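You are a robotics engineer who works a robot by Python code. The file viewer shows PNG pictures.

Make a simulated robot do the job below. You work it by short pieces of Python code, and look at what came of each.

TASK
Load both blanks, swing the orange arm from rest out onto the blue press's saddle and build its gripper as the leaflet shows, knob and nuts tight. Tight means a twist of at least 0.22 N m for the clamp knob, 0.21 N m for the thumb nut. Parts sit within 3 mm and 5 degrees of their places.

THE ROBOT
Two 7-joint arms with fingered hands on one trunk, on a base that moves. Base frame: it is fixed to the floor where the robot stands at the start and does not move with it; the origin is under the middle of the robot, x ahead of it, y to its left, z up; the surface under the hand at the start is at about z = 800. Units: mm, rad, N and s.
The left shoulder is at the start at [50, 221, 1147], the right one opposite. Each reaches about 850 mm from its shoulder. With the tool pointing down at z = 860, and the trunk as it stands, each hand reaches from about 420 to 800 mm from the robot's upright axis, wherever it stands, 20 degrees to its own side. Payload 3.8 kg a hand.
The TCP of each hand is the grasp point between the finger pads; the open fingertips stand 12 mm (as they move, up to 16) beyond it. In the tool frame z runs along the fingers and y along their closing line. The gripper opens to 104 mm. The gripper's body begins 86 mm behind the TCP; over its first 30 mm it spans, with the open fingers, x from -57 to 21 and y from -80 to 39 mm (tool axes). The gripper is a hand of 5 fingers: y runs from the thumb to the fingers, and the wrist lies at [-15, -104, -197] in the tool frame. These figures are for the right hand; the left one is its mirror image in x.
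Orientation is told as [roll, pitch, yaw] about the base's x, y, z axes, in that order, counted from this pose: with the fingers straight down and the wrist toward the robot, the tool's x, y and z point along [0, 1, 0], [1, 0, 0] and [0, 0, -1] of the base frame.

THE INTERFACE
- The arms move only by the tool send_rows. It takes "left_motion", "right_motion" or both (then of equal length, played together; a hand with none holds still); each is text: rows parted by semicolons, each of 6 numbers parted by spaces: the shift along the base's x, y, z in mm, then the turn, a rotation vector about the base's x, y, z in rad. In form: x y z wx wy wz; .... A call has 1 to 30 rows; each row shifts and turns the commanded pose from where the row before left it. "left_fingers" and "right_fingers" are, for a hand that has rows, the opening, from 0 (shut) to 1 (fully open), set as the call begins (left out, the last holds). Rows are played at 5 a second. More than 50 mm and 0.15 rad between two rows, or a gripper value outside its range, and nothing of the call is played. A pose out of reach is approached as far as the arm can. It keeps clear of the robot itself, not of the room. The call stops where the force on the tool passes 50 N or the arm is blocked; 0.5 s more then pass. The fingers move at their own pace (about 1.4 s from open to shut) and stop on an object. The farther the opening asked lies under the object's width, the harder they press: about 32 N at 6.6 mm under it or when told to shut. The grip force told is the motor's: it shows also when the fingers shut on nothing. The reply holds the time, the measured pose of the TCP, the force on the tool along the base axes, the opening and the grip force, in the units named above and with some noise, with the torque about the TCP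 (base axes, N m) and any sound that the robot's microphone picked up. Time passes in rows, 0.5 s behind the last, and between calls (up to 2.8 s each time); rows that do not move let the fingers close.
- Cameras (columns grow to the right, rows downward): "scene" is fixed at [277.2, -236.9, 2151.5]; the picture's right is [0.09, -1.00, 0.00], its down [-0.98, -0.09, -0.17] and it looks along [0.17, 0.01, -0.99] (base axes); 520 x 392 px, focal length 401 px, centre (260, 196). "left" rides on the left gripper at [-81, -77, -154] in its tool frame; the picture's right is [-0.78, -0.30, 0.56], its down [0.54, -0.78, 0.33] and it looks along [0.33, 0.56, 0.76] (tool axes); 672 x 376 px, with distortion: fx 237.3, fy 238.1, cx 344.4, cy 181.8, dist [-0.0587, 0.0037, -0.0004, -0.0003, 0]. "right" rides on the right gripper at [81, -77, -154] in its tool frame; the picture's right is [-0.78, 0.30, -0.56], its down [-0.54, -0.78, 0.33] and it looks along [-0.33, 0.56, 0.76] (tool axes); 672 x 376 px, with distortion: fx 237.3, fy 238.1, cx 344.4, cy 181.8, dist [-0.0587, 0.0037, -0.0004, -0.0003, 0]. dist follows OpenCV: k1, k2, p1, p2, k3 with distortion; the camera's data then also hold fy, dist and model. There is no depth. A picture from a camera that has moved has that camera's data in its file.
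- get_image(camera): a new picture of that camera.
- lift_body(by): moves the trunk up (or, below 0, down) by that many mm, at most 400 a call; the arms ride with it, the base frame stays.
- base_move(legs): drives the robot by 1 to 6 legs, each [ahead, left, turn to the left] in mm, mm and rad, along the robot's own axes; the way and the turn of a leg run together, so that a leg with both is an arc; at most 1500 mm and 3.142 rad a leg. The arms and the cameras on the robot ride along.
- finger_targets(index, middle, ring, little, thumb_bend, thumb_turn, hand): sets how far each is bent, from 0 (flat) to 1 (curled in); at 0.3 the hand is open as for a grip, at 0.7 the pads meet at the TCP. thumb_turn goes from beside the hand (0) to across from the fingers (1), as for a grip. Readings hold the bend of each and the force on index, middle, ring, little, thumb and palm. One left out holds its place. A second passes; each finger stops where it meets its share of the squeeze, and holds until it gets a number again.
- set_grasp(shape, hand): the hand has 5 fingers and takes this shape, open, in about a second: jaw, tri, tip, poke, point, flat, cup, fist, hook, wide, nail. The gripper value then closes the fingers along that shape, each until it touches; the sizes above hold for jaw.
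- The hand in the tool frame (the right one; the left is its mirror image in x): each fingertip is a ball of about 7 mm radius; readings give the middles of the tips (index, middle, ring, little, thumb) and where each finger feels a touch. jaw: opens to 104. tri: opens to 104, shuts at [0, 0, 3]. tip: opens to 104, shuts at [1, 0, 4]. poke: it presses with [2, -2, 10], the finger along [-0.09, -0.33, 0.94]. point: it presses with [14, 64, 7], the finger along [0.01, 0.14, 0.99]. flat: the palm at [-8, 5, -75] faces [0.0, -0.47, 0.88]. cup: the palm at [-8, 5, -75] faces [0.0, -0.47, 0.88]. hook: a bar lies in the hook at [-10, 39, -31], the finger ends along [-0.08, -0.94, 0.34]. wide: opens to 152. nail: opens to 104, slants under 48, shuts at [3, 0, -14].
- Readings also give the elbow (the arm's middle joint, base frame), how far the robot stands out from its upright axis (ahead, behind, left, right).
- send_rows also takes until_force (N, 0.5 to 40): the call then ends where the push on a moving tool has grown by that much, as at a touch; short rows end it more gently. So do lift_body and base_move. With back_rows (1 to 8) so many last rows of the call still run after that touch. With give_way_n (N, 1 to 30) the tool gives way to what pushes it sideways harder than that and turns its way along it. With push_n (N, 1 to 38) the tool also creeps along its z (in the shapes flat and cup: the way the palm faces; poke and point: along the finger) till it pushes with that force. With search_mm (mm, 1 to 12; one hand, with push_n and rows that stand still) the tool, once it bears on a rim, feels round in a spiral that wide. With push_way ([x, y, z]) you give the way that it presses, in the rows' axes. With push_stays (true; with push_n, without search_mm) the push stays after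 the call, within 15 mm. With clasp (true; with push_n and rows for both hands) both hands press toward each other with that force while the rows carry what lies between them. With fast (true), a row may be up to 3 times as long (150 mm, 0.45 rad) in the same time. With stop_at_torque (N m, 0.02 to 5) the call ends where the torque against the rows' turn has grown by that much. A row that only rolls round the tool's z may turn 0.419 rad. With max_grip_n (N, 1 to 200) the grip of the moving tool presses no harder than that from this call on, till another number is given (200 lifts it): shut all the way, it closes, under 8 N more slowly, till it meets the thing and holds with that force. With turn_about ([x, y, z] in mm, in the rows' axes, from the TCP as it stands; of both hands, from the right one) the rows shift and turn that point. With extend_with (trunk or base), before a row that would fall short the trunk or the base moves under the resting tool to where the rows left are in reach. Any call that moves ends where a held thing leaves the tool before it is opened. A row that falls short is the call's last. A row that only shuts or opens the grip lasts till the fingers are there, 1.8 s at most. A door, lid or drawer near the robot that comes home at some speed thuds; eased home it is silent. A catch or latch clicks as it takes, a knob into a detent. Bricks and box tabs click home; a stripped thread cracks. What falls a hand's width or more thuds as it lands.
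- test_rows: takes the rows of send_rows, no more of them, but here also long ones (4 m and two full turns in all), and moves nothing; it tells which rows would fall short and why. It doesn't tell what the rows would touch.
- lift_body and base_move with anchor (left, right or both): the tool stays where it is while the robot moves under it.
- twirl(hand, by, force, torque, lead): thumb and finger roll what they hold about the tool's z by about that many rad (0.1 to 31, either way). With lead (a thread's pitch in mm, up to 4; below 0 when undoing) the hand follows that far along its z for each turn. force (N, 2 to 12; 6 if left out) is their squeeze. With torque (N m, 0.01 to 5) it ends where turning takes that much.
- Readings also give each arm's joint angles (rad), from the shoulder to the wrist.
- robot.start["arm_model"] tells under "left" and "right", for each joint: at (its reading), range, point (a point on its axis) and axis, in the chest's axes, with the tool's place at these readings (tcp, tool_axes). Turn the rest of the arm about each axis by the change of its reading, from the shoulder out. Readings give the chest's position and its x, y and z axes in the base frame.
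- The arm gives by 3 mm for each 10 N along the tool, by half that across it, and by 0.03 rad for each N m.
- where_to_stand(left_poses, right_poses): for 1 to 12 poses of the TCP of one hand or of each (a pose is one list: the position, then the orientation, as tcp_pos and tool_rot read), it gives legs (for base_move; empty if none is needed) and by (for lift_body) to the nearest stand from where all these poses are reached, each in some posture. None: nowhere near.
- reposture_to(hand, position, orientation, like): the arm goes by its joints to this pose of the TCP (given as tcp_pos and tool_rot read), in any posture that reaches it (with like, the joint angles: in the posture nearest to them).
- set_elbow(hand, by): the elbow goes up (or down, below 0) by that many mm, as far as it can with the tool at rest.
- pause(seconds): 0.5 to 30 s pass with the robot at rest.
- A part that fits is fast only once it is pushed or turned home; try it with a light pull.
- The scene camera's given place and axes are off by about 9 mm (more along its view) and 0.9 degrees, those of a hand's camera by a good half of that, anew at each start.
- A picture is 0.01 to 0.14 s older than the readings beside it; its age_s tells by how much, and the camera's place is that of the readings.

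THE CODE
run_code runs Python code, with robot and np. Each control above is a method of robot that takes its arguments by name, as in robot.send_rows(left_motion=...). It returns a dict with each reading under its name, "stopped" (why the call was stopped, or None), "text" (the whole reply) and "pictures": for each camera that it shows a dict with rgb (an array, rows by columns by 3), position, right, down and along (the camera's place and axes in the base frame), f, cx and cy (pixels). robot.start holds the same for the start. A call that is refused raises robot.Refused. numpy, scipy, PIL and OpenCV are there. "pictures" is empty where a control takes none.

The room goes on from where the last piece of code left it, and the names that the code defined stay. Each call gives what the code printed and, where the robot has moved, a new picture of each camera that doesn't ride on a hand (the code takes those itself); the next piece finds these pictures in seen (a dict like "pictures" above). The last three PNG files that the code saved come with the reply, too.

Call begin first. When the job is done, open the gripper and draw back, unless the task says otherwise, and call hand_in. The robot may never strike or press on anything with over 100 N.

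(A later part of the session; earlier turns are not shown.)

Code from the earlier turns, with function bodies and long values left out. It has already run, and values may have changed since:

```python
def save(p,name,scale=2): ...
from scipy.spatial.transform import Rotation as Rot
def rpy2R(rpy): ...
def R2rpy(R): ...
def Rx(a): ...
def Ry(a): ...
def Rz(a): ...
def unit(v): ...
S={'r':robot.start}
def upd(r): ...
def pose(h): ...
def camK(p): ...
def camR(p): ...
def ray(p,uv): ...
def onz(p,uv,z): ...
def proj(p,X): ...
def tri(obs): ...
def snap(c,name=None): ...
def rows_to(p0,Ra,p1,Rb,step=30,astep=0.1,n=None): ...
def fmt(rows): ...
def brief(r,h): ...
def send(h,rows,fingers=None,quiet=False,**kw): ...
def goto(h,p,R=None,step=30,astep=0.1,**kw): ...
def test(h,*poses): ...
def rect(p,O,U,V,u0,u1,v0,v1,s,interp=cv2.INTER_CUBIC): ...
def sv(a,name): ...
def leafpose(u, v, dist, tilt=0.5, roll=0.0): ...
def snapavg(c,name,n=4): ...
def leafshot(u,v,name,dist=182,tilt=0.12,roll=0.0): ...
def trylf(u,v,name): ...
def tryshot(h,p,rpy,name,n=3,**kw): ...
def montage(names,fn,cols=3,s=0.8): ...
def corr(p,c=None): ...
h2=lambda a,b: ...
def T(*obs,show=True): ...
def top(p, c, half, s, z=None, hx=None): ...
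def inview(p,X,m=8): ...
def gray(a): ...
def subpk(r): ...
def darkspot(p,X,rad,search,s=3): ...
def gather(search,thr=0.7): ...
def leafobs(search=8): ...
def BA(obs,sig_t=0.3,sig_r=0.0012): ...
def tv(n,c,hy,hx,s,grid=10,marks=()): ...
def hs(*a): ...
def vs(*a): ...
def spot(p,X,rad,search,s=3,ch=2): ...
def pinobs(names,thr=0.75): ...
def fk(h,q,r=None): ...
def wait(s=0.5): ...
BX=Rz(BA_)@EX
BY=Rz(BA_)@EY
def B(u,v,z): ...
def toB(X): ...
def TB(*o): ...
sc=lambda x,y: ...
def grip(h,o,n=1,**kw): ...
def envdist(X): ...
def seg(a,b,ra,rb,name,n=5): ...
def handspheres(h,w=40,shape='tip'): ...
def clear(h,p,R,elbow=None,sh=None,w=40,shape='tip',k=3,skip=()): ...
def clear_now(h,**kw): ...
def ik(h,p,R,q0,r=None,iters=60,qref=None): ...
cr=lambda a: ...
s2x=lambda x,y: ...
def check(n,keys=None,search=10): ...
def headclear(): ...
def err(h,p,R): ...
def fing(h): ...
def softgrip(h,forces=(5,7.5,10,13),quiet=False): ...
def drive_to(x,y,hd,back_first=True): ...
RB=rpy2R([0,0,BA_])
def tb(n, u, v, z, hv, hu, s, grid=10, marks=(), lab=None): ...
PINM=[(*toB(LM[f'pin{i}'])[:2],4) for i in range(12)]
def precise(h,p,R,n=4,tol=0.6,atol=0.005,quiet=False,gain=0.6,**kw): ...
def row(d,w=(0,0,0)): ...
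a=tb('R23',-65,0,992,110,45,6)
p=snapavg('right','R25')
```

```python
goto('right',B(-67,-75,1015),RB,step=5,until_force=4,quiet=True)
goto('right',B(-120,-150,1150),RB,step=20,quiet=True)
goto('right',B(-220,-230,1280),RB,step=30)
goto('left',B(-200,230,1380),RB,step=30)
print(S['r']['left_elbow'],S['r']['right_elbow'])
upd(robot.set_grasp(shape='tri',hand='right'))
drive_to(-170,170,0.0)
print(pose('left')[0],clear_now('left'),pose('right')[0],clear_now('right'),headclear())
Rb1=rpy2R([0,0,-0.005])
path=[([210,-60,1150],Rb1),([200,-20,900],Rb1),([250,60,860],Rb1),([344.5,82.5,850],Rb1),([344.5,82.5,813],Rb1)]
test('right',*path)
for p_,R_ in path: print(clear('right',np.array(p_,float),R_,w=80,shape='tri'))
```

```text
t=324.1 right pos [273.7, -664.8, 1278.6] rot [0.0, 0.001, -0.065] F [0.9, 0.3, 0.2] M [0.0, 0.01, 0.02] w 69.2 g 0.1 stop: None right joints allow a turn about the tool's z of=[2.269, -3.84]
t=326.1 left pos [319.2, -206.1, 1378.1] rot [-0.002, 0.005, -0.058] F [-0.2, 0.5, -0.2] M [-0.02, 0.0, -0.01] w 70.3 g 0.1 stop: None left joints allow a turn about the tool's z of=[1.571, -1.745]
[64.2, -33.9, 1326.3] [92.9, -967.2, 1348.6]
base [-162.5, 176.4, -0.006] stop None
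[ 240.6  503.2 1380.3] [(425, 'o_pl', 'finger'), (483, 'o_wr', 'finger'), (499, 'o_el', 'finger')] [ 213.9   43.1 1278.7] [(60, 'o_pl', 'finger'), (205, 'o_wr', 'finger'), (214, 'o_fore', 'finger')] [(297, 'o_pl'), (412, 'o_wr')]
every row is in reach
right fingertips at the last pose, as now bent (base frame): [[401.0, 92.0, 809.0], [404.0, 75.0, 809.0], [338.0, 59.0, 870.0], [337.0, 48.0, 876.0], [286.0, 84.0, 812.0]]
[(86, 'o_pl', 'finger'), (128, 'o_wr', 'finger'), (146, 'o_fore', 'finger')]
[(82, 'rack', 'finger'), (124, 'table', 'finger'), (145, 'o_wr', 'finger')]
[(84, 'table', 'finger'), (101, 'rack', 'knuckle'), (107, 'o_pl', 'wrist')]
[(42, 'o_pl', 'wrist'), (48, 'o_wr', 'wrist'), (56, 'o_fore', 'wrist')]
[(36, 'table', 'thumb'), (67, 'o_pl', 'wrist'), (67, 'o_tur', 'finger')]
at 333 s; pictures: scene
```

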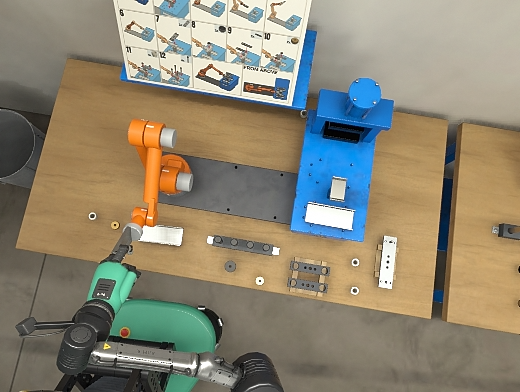

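```python
def pathclear(h,poses,w=60,shape='tri',n=8,skip=()):
    p0,Ra=pose(h); worst=[]
    for p1,Rb in poses:
        wv=Rot.from_matrix(Rb@Ra.T).as_rotvec()
        c=[clear(h,p0+(np.array(p1)-p0)*t,Rot.from_rotvec(wv*t).as_matrix()@Ra,w=w,shape=shape,k=1,skip=skip)[0] for t in np.linspace(0,1,n)]
        worst.append(min(c)); p0,Ra=np.array(p1,float),Rb
    return worst
path=[([190,-100,1290],Rb1),([190,-110,1100],Rb1),([195,-20,900],Rb1),([250,60,860],Rb1)]
print(pathclear('right',path,w=100)); test('right',*path)
grip('right',0.76)
for p_,R_ in path:
    r=goto('right',p_,R_,step=25,quiet=True); print(pose('right')[0],r['right_elbow'],clear_now('right',w=80,shape='tri'))
    if r['stopped']: break
wait(); p=snapavg('right','R26'); check('R26'); save(p,'a.png')
sv(tv('R26',[344,82,817],100,60,5),'b.png')
```

```text
[(55, 'o_pl', 'finger'), (134, 'o_pl', 'cam'), (80, 'rack', 'finger'), (80, 'rack', 'finger')]
right hand would fall short: row 2 (row 2: joint 4 at its end (1 is at the shoulder); short by 36.0 mm and 0.0 rad; another posture of the arm reaches the last pose; with extend_with the robot looks for a place from which the rows are in reach)
right fingertips at the last pose, as now bent (base frame): [[306.0, 69.0, 856.0], [309.0, 52.0, 856.0], [243.0, 37.0, 917.0], [242.0, 26.0, 923.0], [191.0, 62.0, 859.0]]
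[ 190.1  -98.9 1291.6] [-91.2, -334.7, 1327.5] [(160, 'o_pl', 'finger'), (252, 'o_wr', 'finger'), (267, 'o_fore', 'finger')]
[ 193.1 -109.5 1134.8] [-158.6, -339.4, 1328.5] [(138, 'o_pl', 'finger'), (166, 'o_wr', 'finger'), (185, 'o_fore', 'finger')]
[ 193.8 -100.8 1113.2] [-149.7, -342.2, 1321.5] [(129, 'o_pl', 'cam'), (152, 'o_wr', 'finger'), (171, 'o_fore', 'finger')]
[252.4  58.7 859.8] [18.4, -239.7, 1163.5] [(84, 'table', 'finger'), (99, 'rack', 'knuckle'), (105, 'o_pl', 'wrist')]
R26 seen - map: [('b2', array([0.9, 1.4])), ('nutL', array([0.3, 1.2]))]
at 342 s; pictures: scene, a.png, b.png
```

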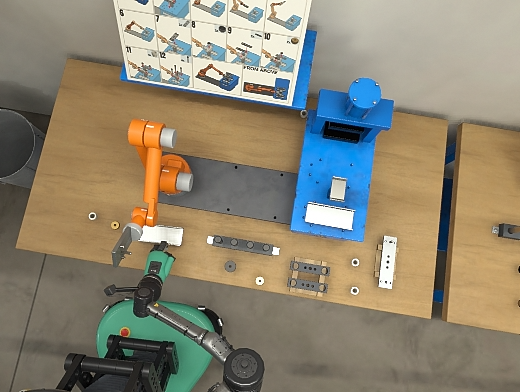

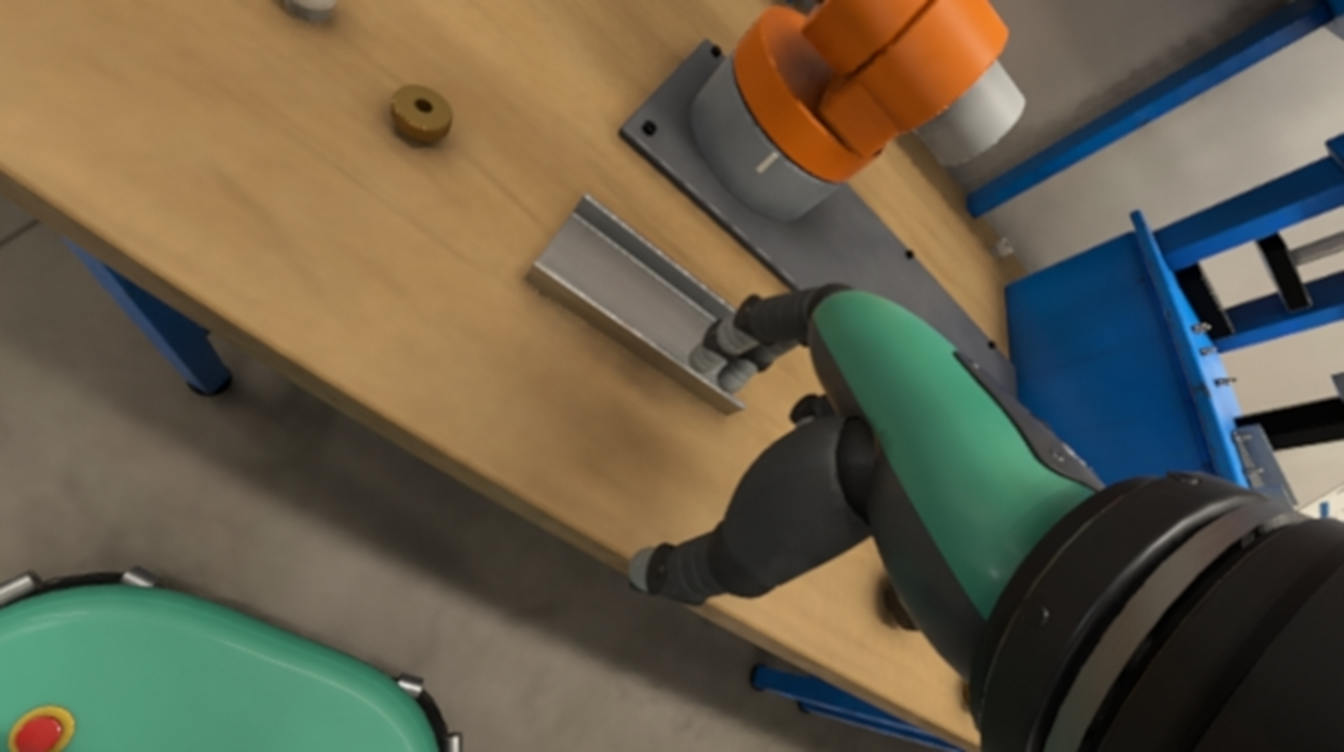

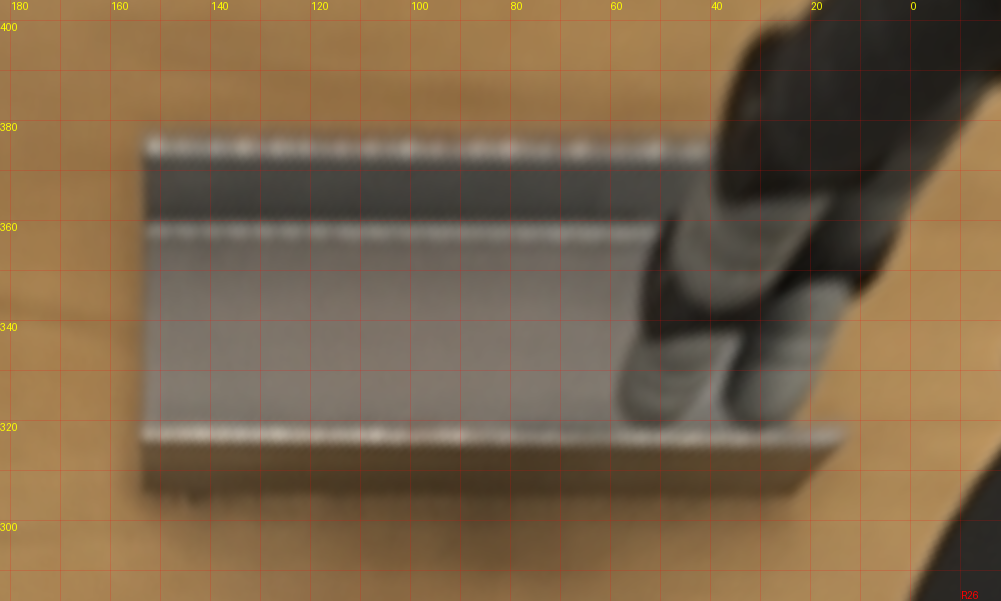

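```python
class Abort(Exception): pass
def safe(h,poses,step=25,astep=0.08,minc=15,w=60,shape='tri',skip=(),verbose=True,**kw):
    c=pathclear(h,poses,w=w,shape=shape,skip=skip)
    if min(c)[0]<minc: raise Abort(f'clearance {c}')
    p0,Ra=pose(h); rows=[]
    for p,R in poses: rows+=rows_to(p0,Ra,p,R,n=1); p0,Ra=np.array(p,float),R
    t=robot.test_rows(**{h+'_motion':fmt(rows)})['text'].split('\n')[0]
    if 'every row' not in t: raise Abort(t)
    for p,R in poses:
        r=goto(h,p,R,step=step,astep=astep,quiet=True,**kw)
        d,wv=err(h,p,R)
        if verbose: print(h,pose(h)[0],'elbow',r[h+'_elbow'],clear_now(h,w=w,shape=shape,k=2,skip=skip))
        if r['stopped'] or np.linalg.norm(d)>8 or np.linalg.norm(wv)>0.04: raise Abort(f"off by {d} {wv} {r['stopped']}")
    return r
safe('right',[([280,80,842],Rb1),([345.3,83.2,838],Rb1)],step=15,w=80)
precise('right',[345.3,83.2,813.8],Rb1,step=3,until_force=3)
grip('right',0.65); softgrip('right')
send('right',[row([0,0,2])]*4+[row([0,0,4])]*3); wait(1.5); fing('right')
p=snapavg('right','R27'); save(p,'a.png')
```

```text
right [278.5  80.4 843. ] elbow [36.6, -212.4, 1152.9] [(66, 'table', 'thumb'), (95, 'o_pl', 'wrist')]
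right [345.2  83.9 837.5] elbow [55.9, -182.0, 1154.4] [(52, 'o_pl', 'wrist'), (57, 'o_wr', 'wrist')]
right at [346.4  83.8 814.2] bench [-192.    522.01  814.2 ] err [-1.1 -0.6 -0.4] [ 1.99 -2.01 -0.  ] F [0.3, 0.08, -0.12]
right w 53.4 g 13.4 ff [5.5, 5.8, 0.0, 0.1, 11.9, 0.1] tips [[8.8, 32.5, 4.1], [-9.7, 31.9, 3.9], [-0.2, -39.1, 3.1]] F [-0.54, -0.04, -0.1] M [-0.03, 0.02, -0.01] right_touch=[[9.7, 26.7, 4.3], [-8.7, 27.0, 4.4], None, None, [-0.1, -33.0, 3.3]]
t=357.6 right pos [347.9, 84.3, 834.3] rot [0.0, 0.002, -0.005] F [0.1, -0.5, -2.8] M [0.01, -0.04, -0.03] w 53.4 g 12.5 stop: None right_touch=[[8.8, 26.9, 3.5], [-9.1, 27.2, 4.7], None, None, [0.7, -33.1, 3.8]] right joints allow a turn about the tool's z of=[1.745, -0.698]
right w 53.4 g 12.9 ff [5.7, 5.9, 0.1, 0.1, 11.5, 0.0] tips [[8.8, 32.5, 4.1], [-9.7, 31.9, 3.9], [-0.2, -39.1, 3.1]] F [0.0, 0.03, -2.97] M [-0.02, -0.02, -0.02] right_touch=[[8.3, 27.3, 3.5], [-9.5, 27.4, 4.0], None, None, [0.7, -33.6, 2.4]]
at 359 s; pictures: scene, a.png
```

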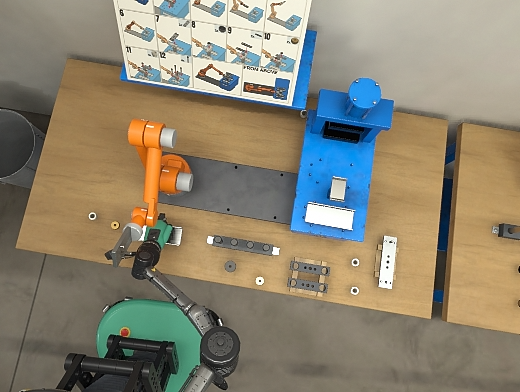

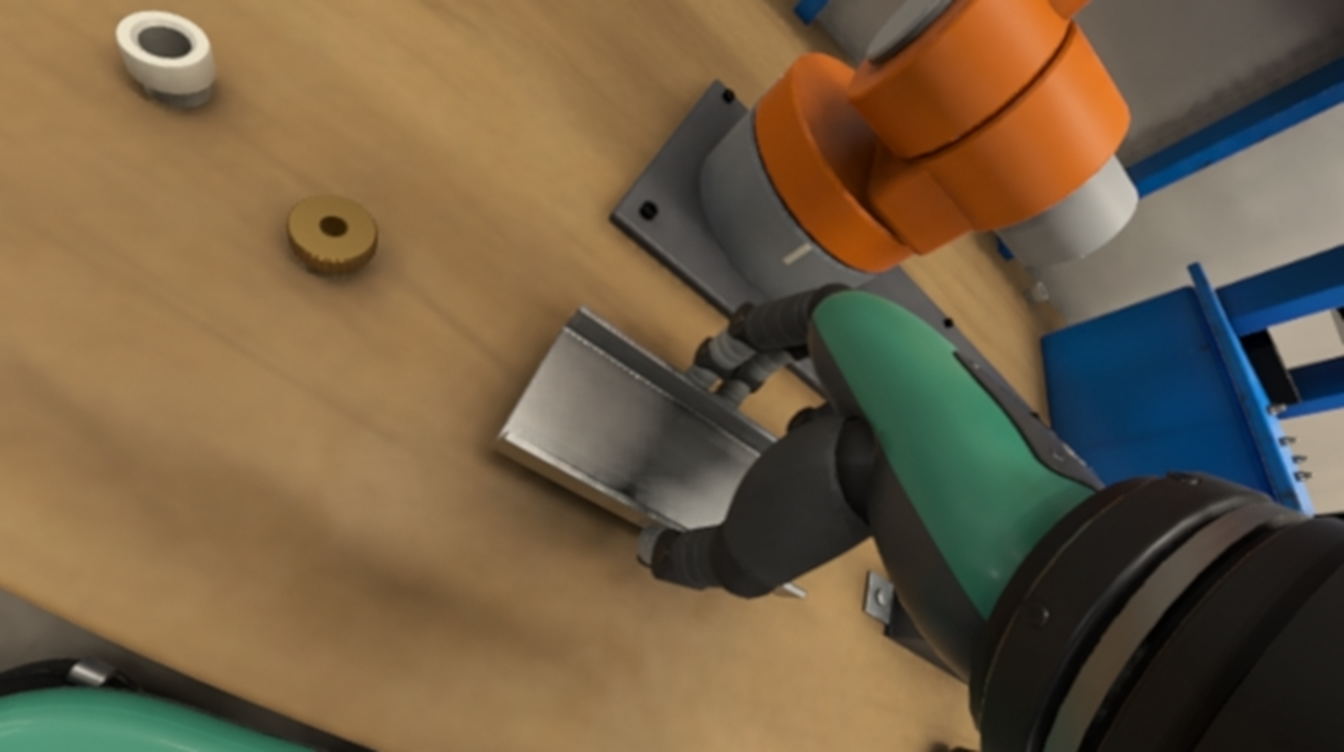

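```python
def sweepclear(dx,dy,n=10):
    out={}
    for h in ('left','right'):
        r=S['r']; p,R=pose(h); _,_,pts,_=fk(h,r[h+'_joint angles']); c=[]
        for t in np.linspace(0,1,n):
            s=np.array([dx,dy,0])*t; c.append(clear(h,p+s,R,pts[3]+s,pts[1]+s,w=70,shape='tri',k=1)[0])
        out[h]=min(c)
    return out
safe('right',[([265,75,850],Rb1),([245,20,900],Rb1),([240,-45,965],Rb1)],step=15)
print(sweepclear(0,-150))
drive_to(-165,25,-0.006)
safe('right',[([300,-215,1000],Rb1),([320,-260,1130],Rb1)],step=20)
print(sweepclear(0,-400),sweepclear(100,-400)); fing('right')
```

```text
right [262.3  75.5 850.6] elbow [27.3, -226.6, 1155.6] [(74, 'table', 'thumb'), (103, 'o_pl', 'wrist')]
right [246.4  19.5 898.3] elbow [-1.9, -273.7, 1194.7] [(73, 'rack', 'knuckle'), (97, 'o_pl', 'wrist')]
right [240.  -45.8 966. ] elbow [-51.5, -317.8, 1246.5] [(77, 'rack', 'finger'), (81, 'o_pl', 'cam')]
{'left': (286, 'o_pl', 'finger'), 'right': (65, 'rack', 'finger')}
base [-165.9, 19.1, -0.009] stop None
right [ 301.  -216.   999.3] elbow [-30.3, -461.7, 1253.7] [(87, 'rack', 'finger'), (121, 'bed', 'knuckle')]
right [ 318.7 -260.  1129.8] elbow [-46.9, -473.8, 1290.4] [(195, 'bed', 'finger'), (196, 'saddle', 'knuckle')]
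{'left': (151, 'o_pl', 'finger'), 'right': (129, 'saddle', 'finger')} {'left': (126, 'o_pl', 'elbow'), 'right': (89, 'saddle', 'finger')}
right w 53.5 g 13.0 ff [5.3, 6.1, 0.1, 0.0, 11.5, 0.1] tips [[8.8, 32.5, 4.1], [-9.9, 31.9, 4.0], [-0.2, -39.1, 3.1]] F [0.2, 0.7, -3.7] M [-0.02, -0.01, 0.02] right_touch=[[9.1, 26.8, 3.6], [-9.6, 26.8, 3.9], None, None, [0.3, -33.5, 3.0]]
at 369 s; pictures: scene
```

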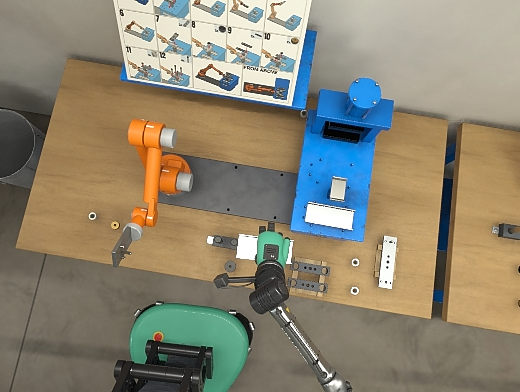

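```python
drive_to(-70,-400,-0.06)
print(pose('right')[0],clear_now('right'),pose('left')[0],clear_now('left'))
safe('right',[(B(-30,-150,1130),RB),(B(66,-100,1080),RB),(B(67,-76,1012),RB)],step=15,shape='tri',minc=10)
precise('right',B(68,-73,1006),RB,step=4)
p=snapavg('right','R28'); check('R28'); save(p,'a.png'); t=toB(pose('right')[0])
sv(vs(tb('R28',65,-40,t[2]+3,120,50,6,marks=[(t[0],t[1],30,70)]),tb('R28',65,-40,976,120,50,6,marks=PINM)),'b.png')
```

```text
base [-69.9, -398.5, -0.064] stop None
[ 400.8 -706.  1130.3] [(240, 'bed', 'thumb'), (248, 'saddle', 'finger'), (260, 'post', 'finger')] [ 350.6  -91.9 1379. ] [(106, 'o_pl', 'elbow'), (256, 'o_el', 'finger'), (265, 'o_wr', 'elbow')]
right [ 466.6 -596.7 1131.5] elbow [130.1, -832.5, 1271.3] [(136, 'saddle', 'finger'), (147, 'frame', 'finger')]
right [ 567.6 -551.7 1081.5] elbow [192.7, -749.4, 1255.5] [(42, 'frame', 'finger'), (65, 'cyl', 'finger')]
right [ 567.1 -529.1 1011. ] elbow [190.6, -725.5, 1229.4] [(37, 'saddle', 'thumb'), (42, 'post', 'thumb')]
right at [ 569.9 -525.6 1005.7] bench [  67.7   -72.87 1005.7 ] err [ 0.29 -0.15  0.3 ] [-4.11 -1.75  0.9 ] F [0.01, 0.33, -2.65]
R28 seen - map: [('pin0', array([ 0.7, -0.6])), ('pin1', array([ 0.7, -1. ])), ('pin2', array([ 0.8, -0.7])), ('pin3', array([ 0.6, -1. ])), ('pin6', array([ 0.4, -2.1]))]
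at 384 s; pictures: scene, a.png, b.png
```

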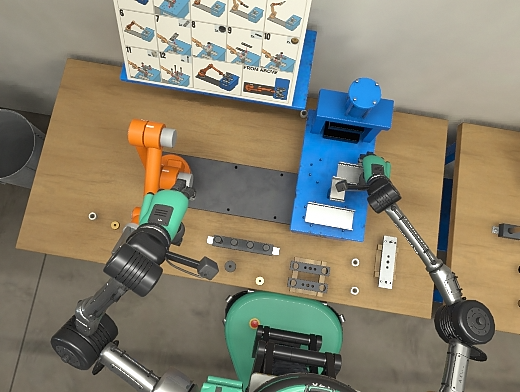

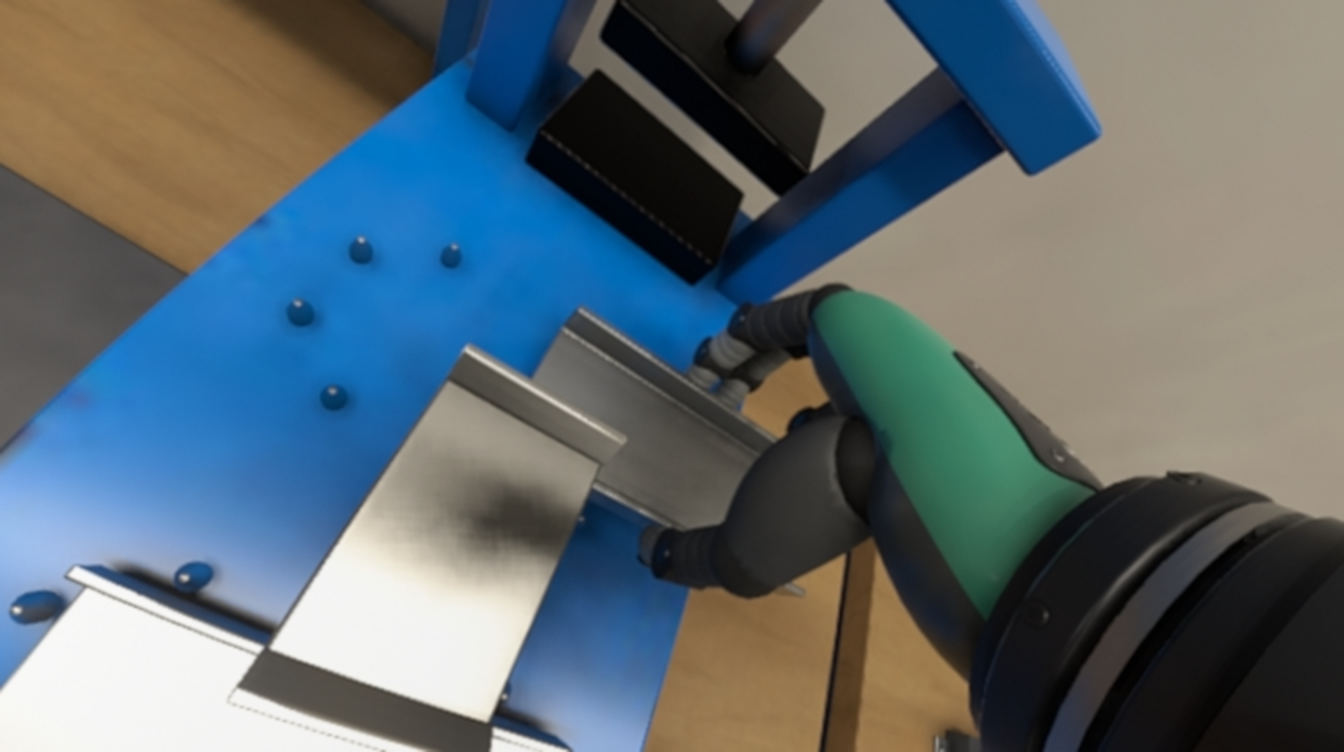

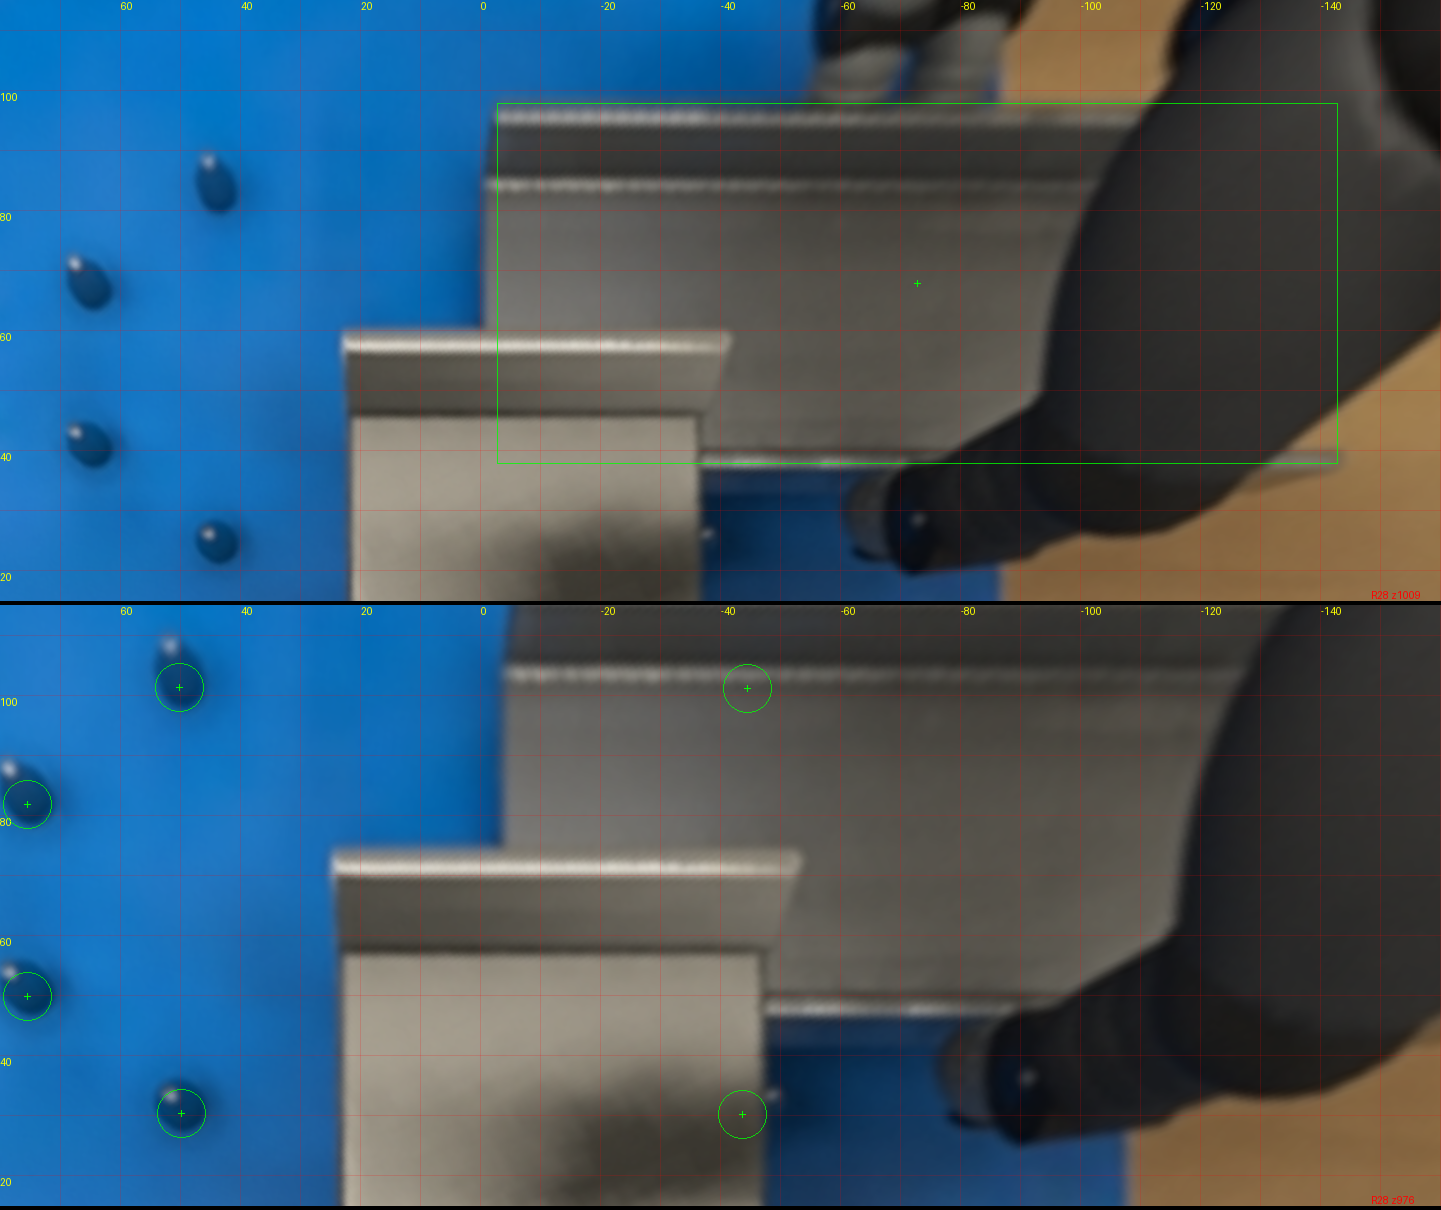

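```python
r=send('right',[row(-BX*0.06+[0,0,-1])]*10+[row([0,0,-1])]*11,until_force=3.5); wait(); fing('right'); print(toB(pose('right')[0]))
p=snapavg('right','R29'); check('R29'); t=toB(pose('right')[0])
sv(vs(tb('R29',65,-40,991,120,50,6),tb('R29',65,-40,976,120,50,6,marks=PINM)),'b.png')
```

```text
t=388.7 right pos [569.7, -524.8, 990.5] rot [0.004, 0.002, -0.061] F [0.6, 0.2, -0.8] M [-0.02, -0.02, -0.01] w 53.4 g 13.0 stop: stopped in row 20 (right hand): the force on the tool changed by as much as was asked; the commanded pose now lies on the row's line, as far along as the tool got right_touch=[[8.6, 26.7, 2.6], [-8.7, 26.7, 3.6], None, None, [1.4, -33.3, 3.7]] right joints allow a turn about the tool's z of=[1.047, -1.222] stopped in row 20 (right hand)=the force on the tool changed by as much as was asked; the commanded pose now lies on the row's line, as far along as the tool got
right w 53.4 g 13.4 ff [5.7, 6.0, 0.0, 0.0, 12.2, 0.0] tips [[8.9, 31.6, 4.0], [-9.0, 32.3, 3.5], [0.8, -37.4, 3.2]] F [-0.3, -0.09, -1.21] M [-0.01, -0.01, -0.02] right_touch=[[8.2, 26.8, 4.5], [-9.4, 26.3, 3.4], None, None, [1.2, -32.7, 3.1]]
[ 67.55 -72.07 990.5 ]
R29 seen - map: [('pin0', array([ 0., -1.])), ('pin1', array([-0.1, -1.4])), ('pin2', array([ 0.2, -1.2])), ('pin3', array([-0.4, -1.7]))]
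at 389 s; pictures: scene, b.png
```

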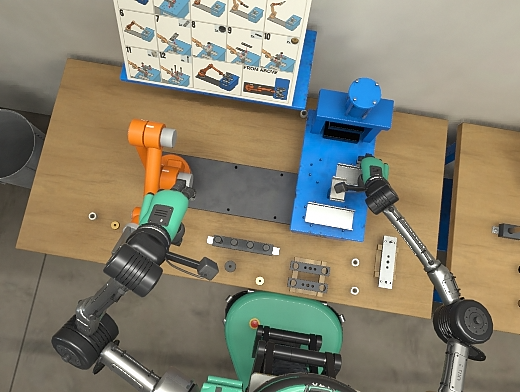

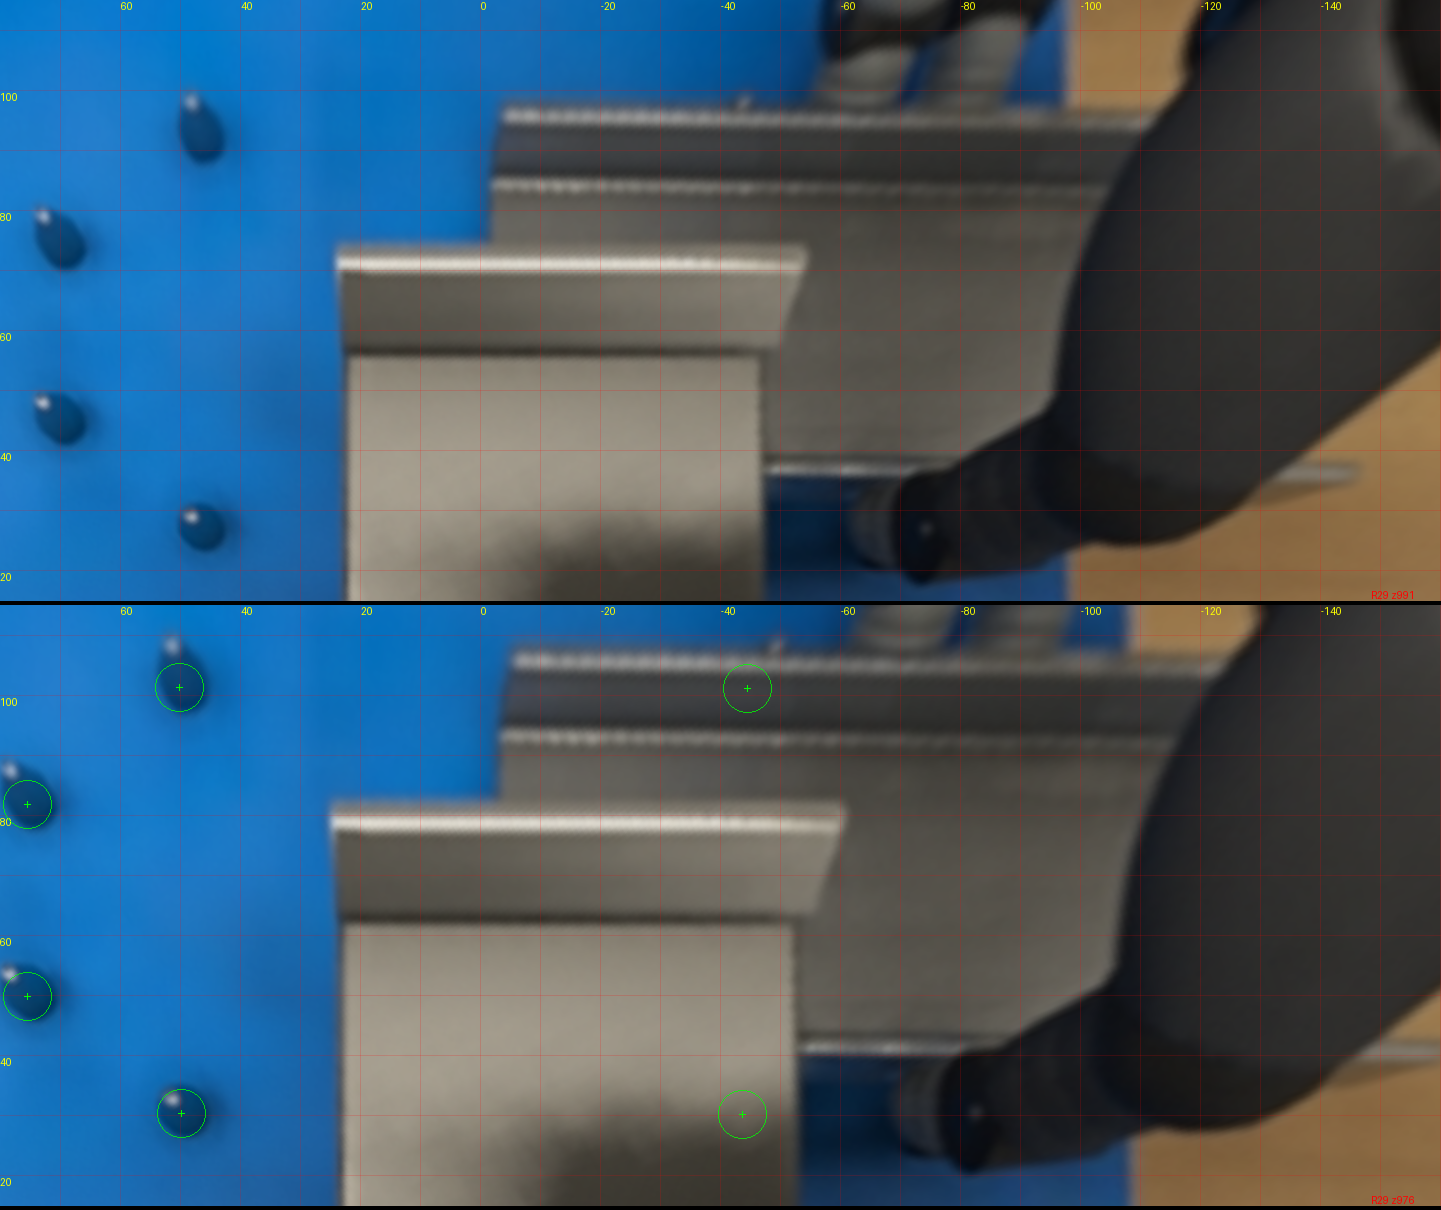

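```python
send('right',[row([0,0,-0.7])]*3,quiet=True); wait(); fing('right'); print(toB(pose('right')[0]))
grip('right',0.69,n=2); wait()
goto('right',B(66.5,-80,1015),RB,step=5,until_force=4,quiet=True)
goto('right',B(66,-137,1015),RB,step=10,quiet=True)
upd(robot.set_grasp(shape='tip',hand='right')); grip('right',0.72); wait()
p=snapavg('right','R30'); check('R30'); t=toB(pose('right')[0])
sv(vs(tb('R30',65,-40,991,120,50,6,marks=[(t[0],t[1])]),tb('R30',65,-40,976,120,50,6,marks=PINM)),'b.png')
```

```text
right w 53.3 g 12.8 ff [6.0, 6.1, 0.1, 0.1, 12.3, 0.0] tips [[8.9, 31.6, 4.0], [-9.0, 32.3, 3.5], [0.8, -37.4, 3.2]] F [-0.13, 0.01, 2.28] M [-0.01, -0.01, -0.02] right_touch=[[8.4, 26.4, 4.3], [-9.2, 26.5, 3.7], None, None, [1.5, -33.3, 2.2]]
[ 67.74 -71.96 990.2 ]
R30 seen - map: [('pin0', array([-0.4, -1. ])), ('pin2', array([-0.2, -0.6]))]
at 400 s; pictures: scene, b.png
```

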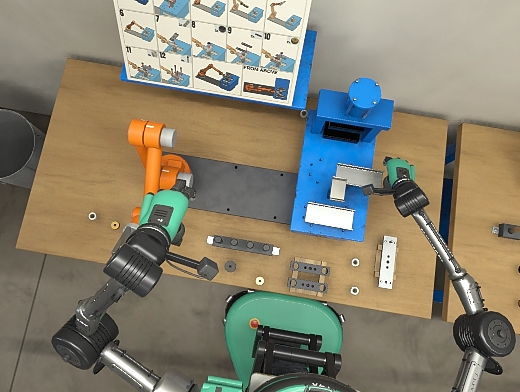

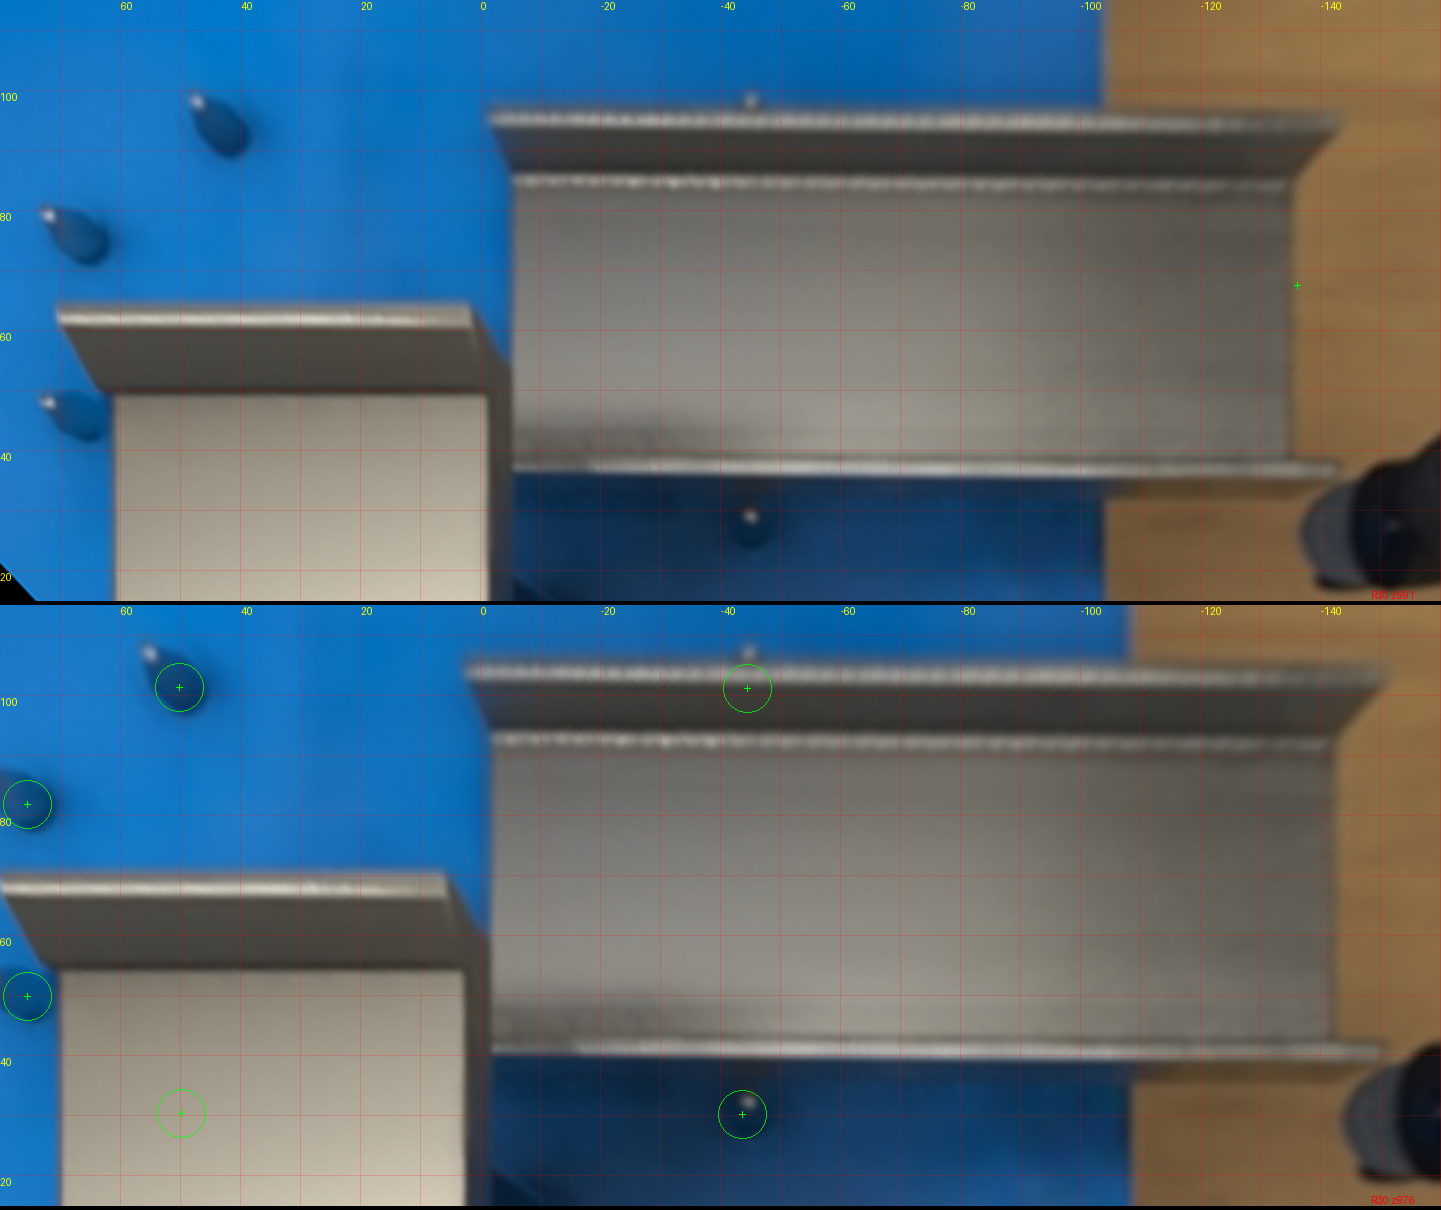

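```python
precise('right',B(66.5,-135,989.5),RB,step=3,until_force=3)
grip('right',0.64); softgrip('right',(4,6))
r=send('right',[row(BY*4)]*10,until_force=5); wait(); print(toB(pose('right')[0]))
p=snapavg('right','R31'); check('R31')
sv(vs(tb('R31',65,-10,992,110,50,6),tb('R31',65,-10,977,110,50,6,marks=PINM)),'b.png')
```

```text
right at [ 564.4 -587.2  989. ] bench [  65.91 -134.68  989.  ] err [ 0.57 -0.35  0.5 ] [2.12 1.87 2.9 ] F [-0.38, -0.11, -0.29]
right w 54.4 g 5.9 ff [5.8, 0.0, 0.0, 0.0, 6.1, 0.0] tips [[0.7, 33.8, 4.5], [-0.3, -36.9, 3.0]] F [-0.38, -0.05, -0.17] M [0.02, -0.02, 0.0] right_touch=[[-0.5, 29.6, 4.2], None, None, None, [-0.4, -31.1, 3.0]]
t=411.7 right pos [567.1, -546.5, 989.3] rot [-0.002, -0.003, -0.06] F [-0.6, -1.1, -0.7] M [-0.01, 0.03, 0.0] w 55.1 g 6.2 stop: None right_touch=[[0.6, 28.7, 4.3], None, None, None, [0.3, -31.3, 3.0]] right joints allow a turn about the tool's z of=[1.047, -1.222]
[ 66.16 -93.9  989.3 ]
R31 seen - map: [('pin0', array([-1.3, -1.4])), ('pin1', array([-1. , -1.9])), ('pin2', array([-1.2, -1.2]))]
at 412 s; pictures: scene, b.png
```

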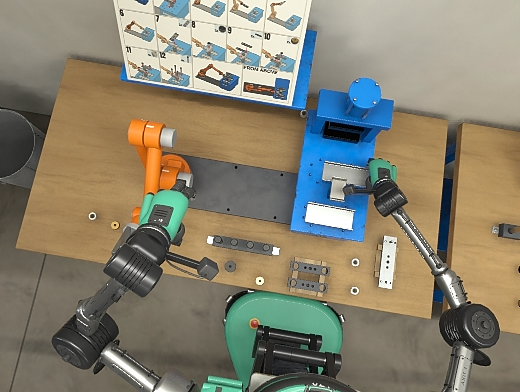

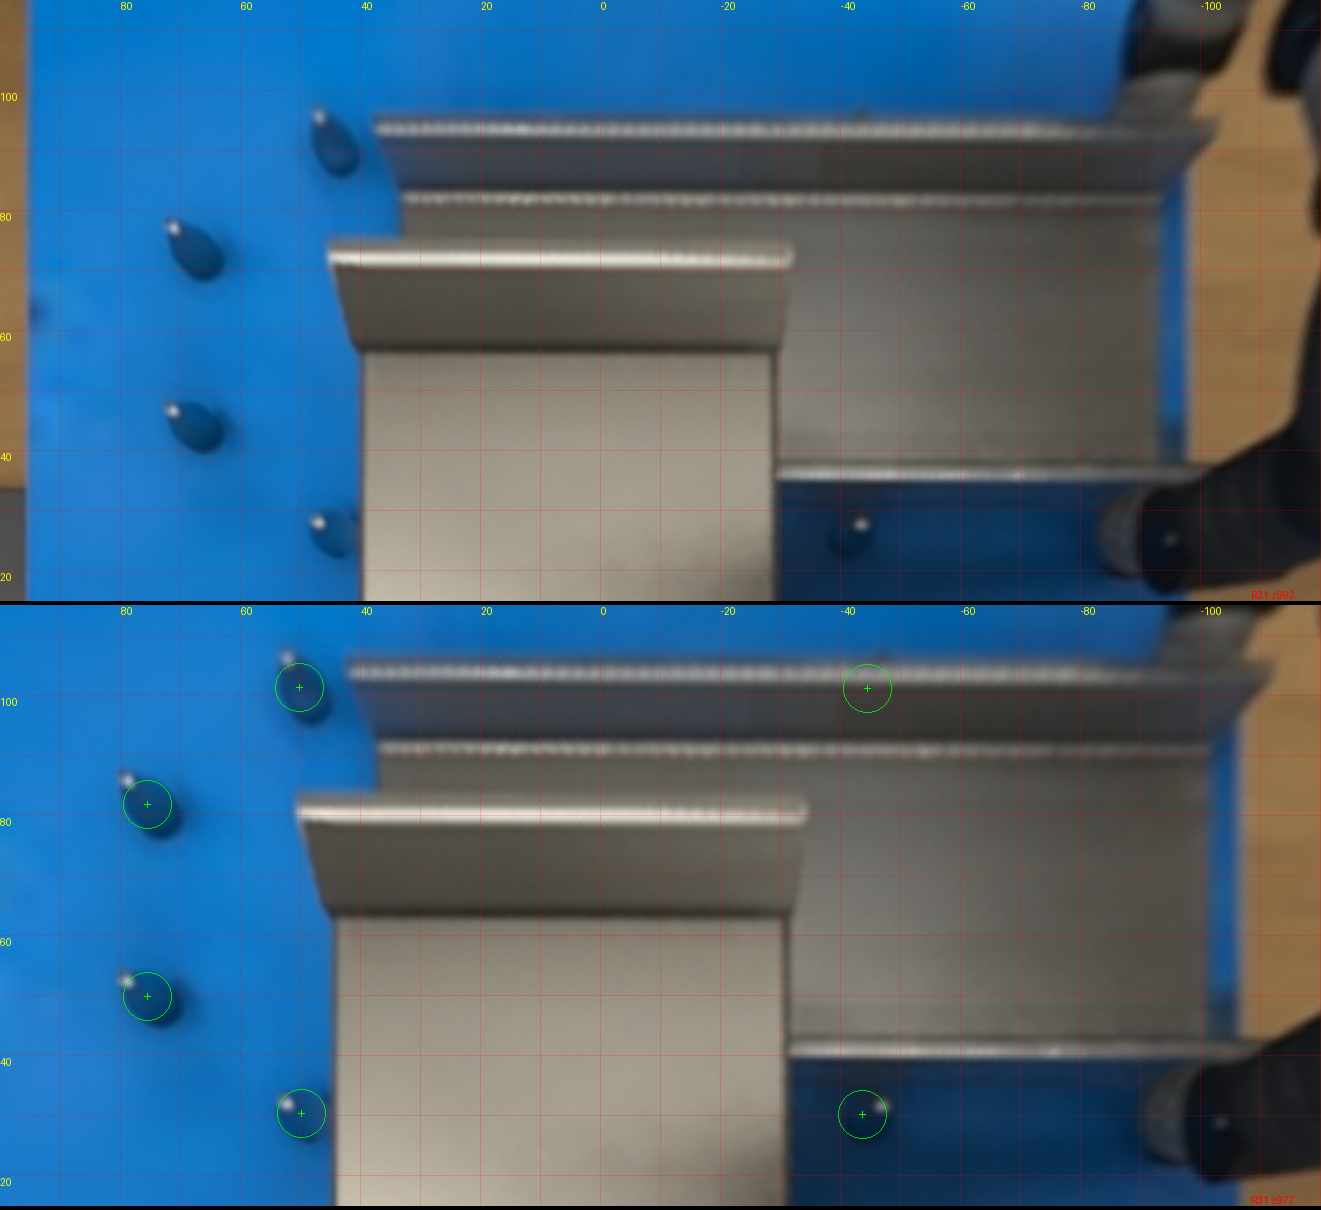

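```python
r=send('right',[row(BY*2.0)]*15,until_force=4); wait(); print(toB(pose('right')[0])); fing('right')
p=snapavg('right','R32'); check('R32')
sv(vs(tb('R32',65,0,992,110,50,6),tb('R32',65,0,977,110,50,6,marks=PINM+[(65.65,0,30,70)])),'b.png')
```

```text
t=415.6 right pos [567.2, -516.7, 989.8] rot [-0.002, -0.003, -0.06] F [0.3, -0.6, 0.6] M [-0.02, 0.02, 0.02] w 55.1 g 5.9 stop: None right_touch=[[1.0, 28.6, 4.4], None, None, None, [0.1, -31.6, 2.7]] right joints allow a turn about the tool's z of=[1.047, -1.222]
[ 64.27 -64.16 989.6 ]
right w 54.6 g 6.0 ff [6.1, 0.1, 0.1, 0.0, 6.1, 0.0] tips [[0.1, 34.1, 4.4], [-0.3, -36.9, 3.0]] F [0.24, -0.41, 0.36] M [0.02, -0.02, -0.02] right_touch=[[-0.4, 29.4, 3.7], None, None, None, [-0.5, -30.7, 3.3]]
R32 seen - map: [('pin0', array([ 0.2, -0.4])), ('pin1', array([-0.3, -1. ]))]
at 416 s; pictures: scene, b.png
```

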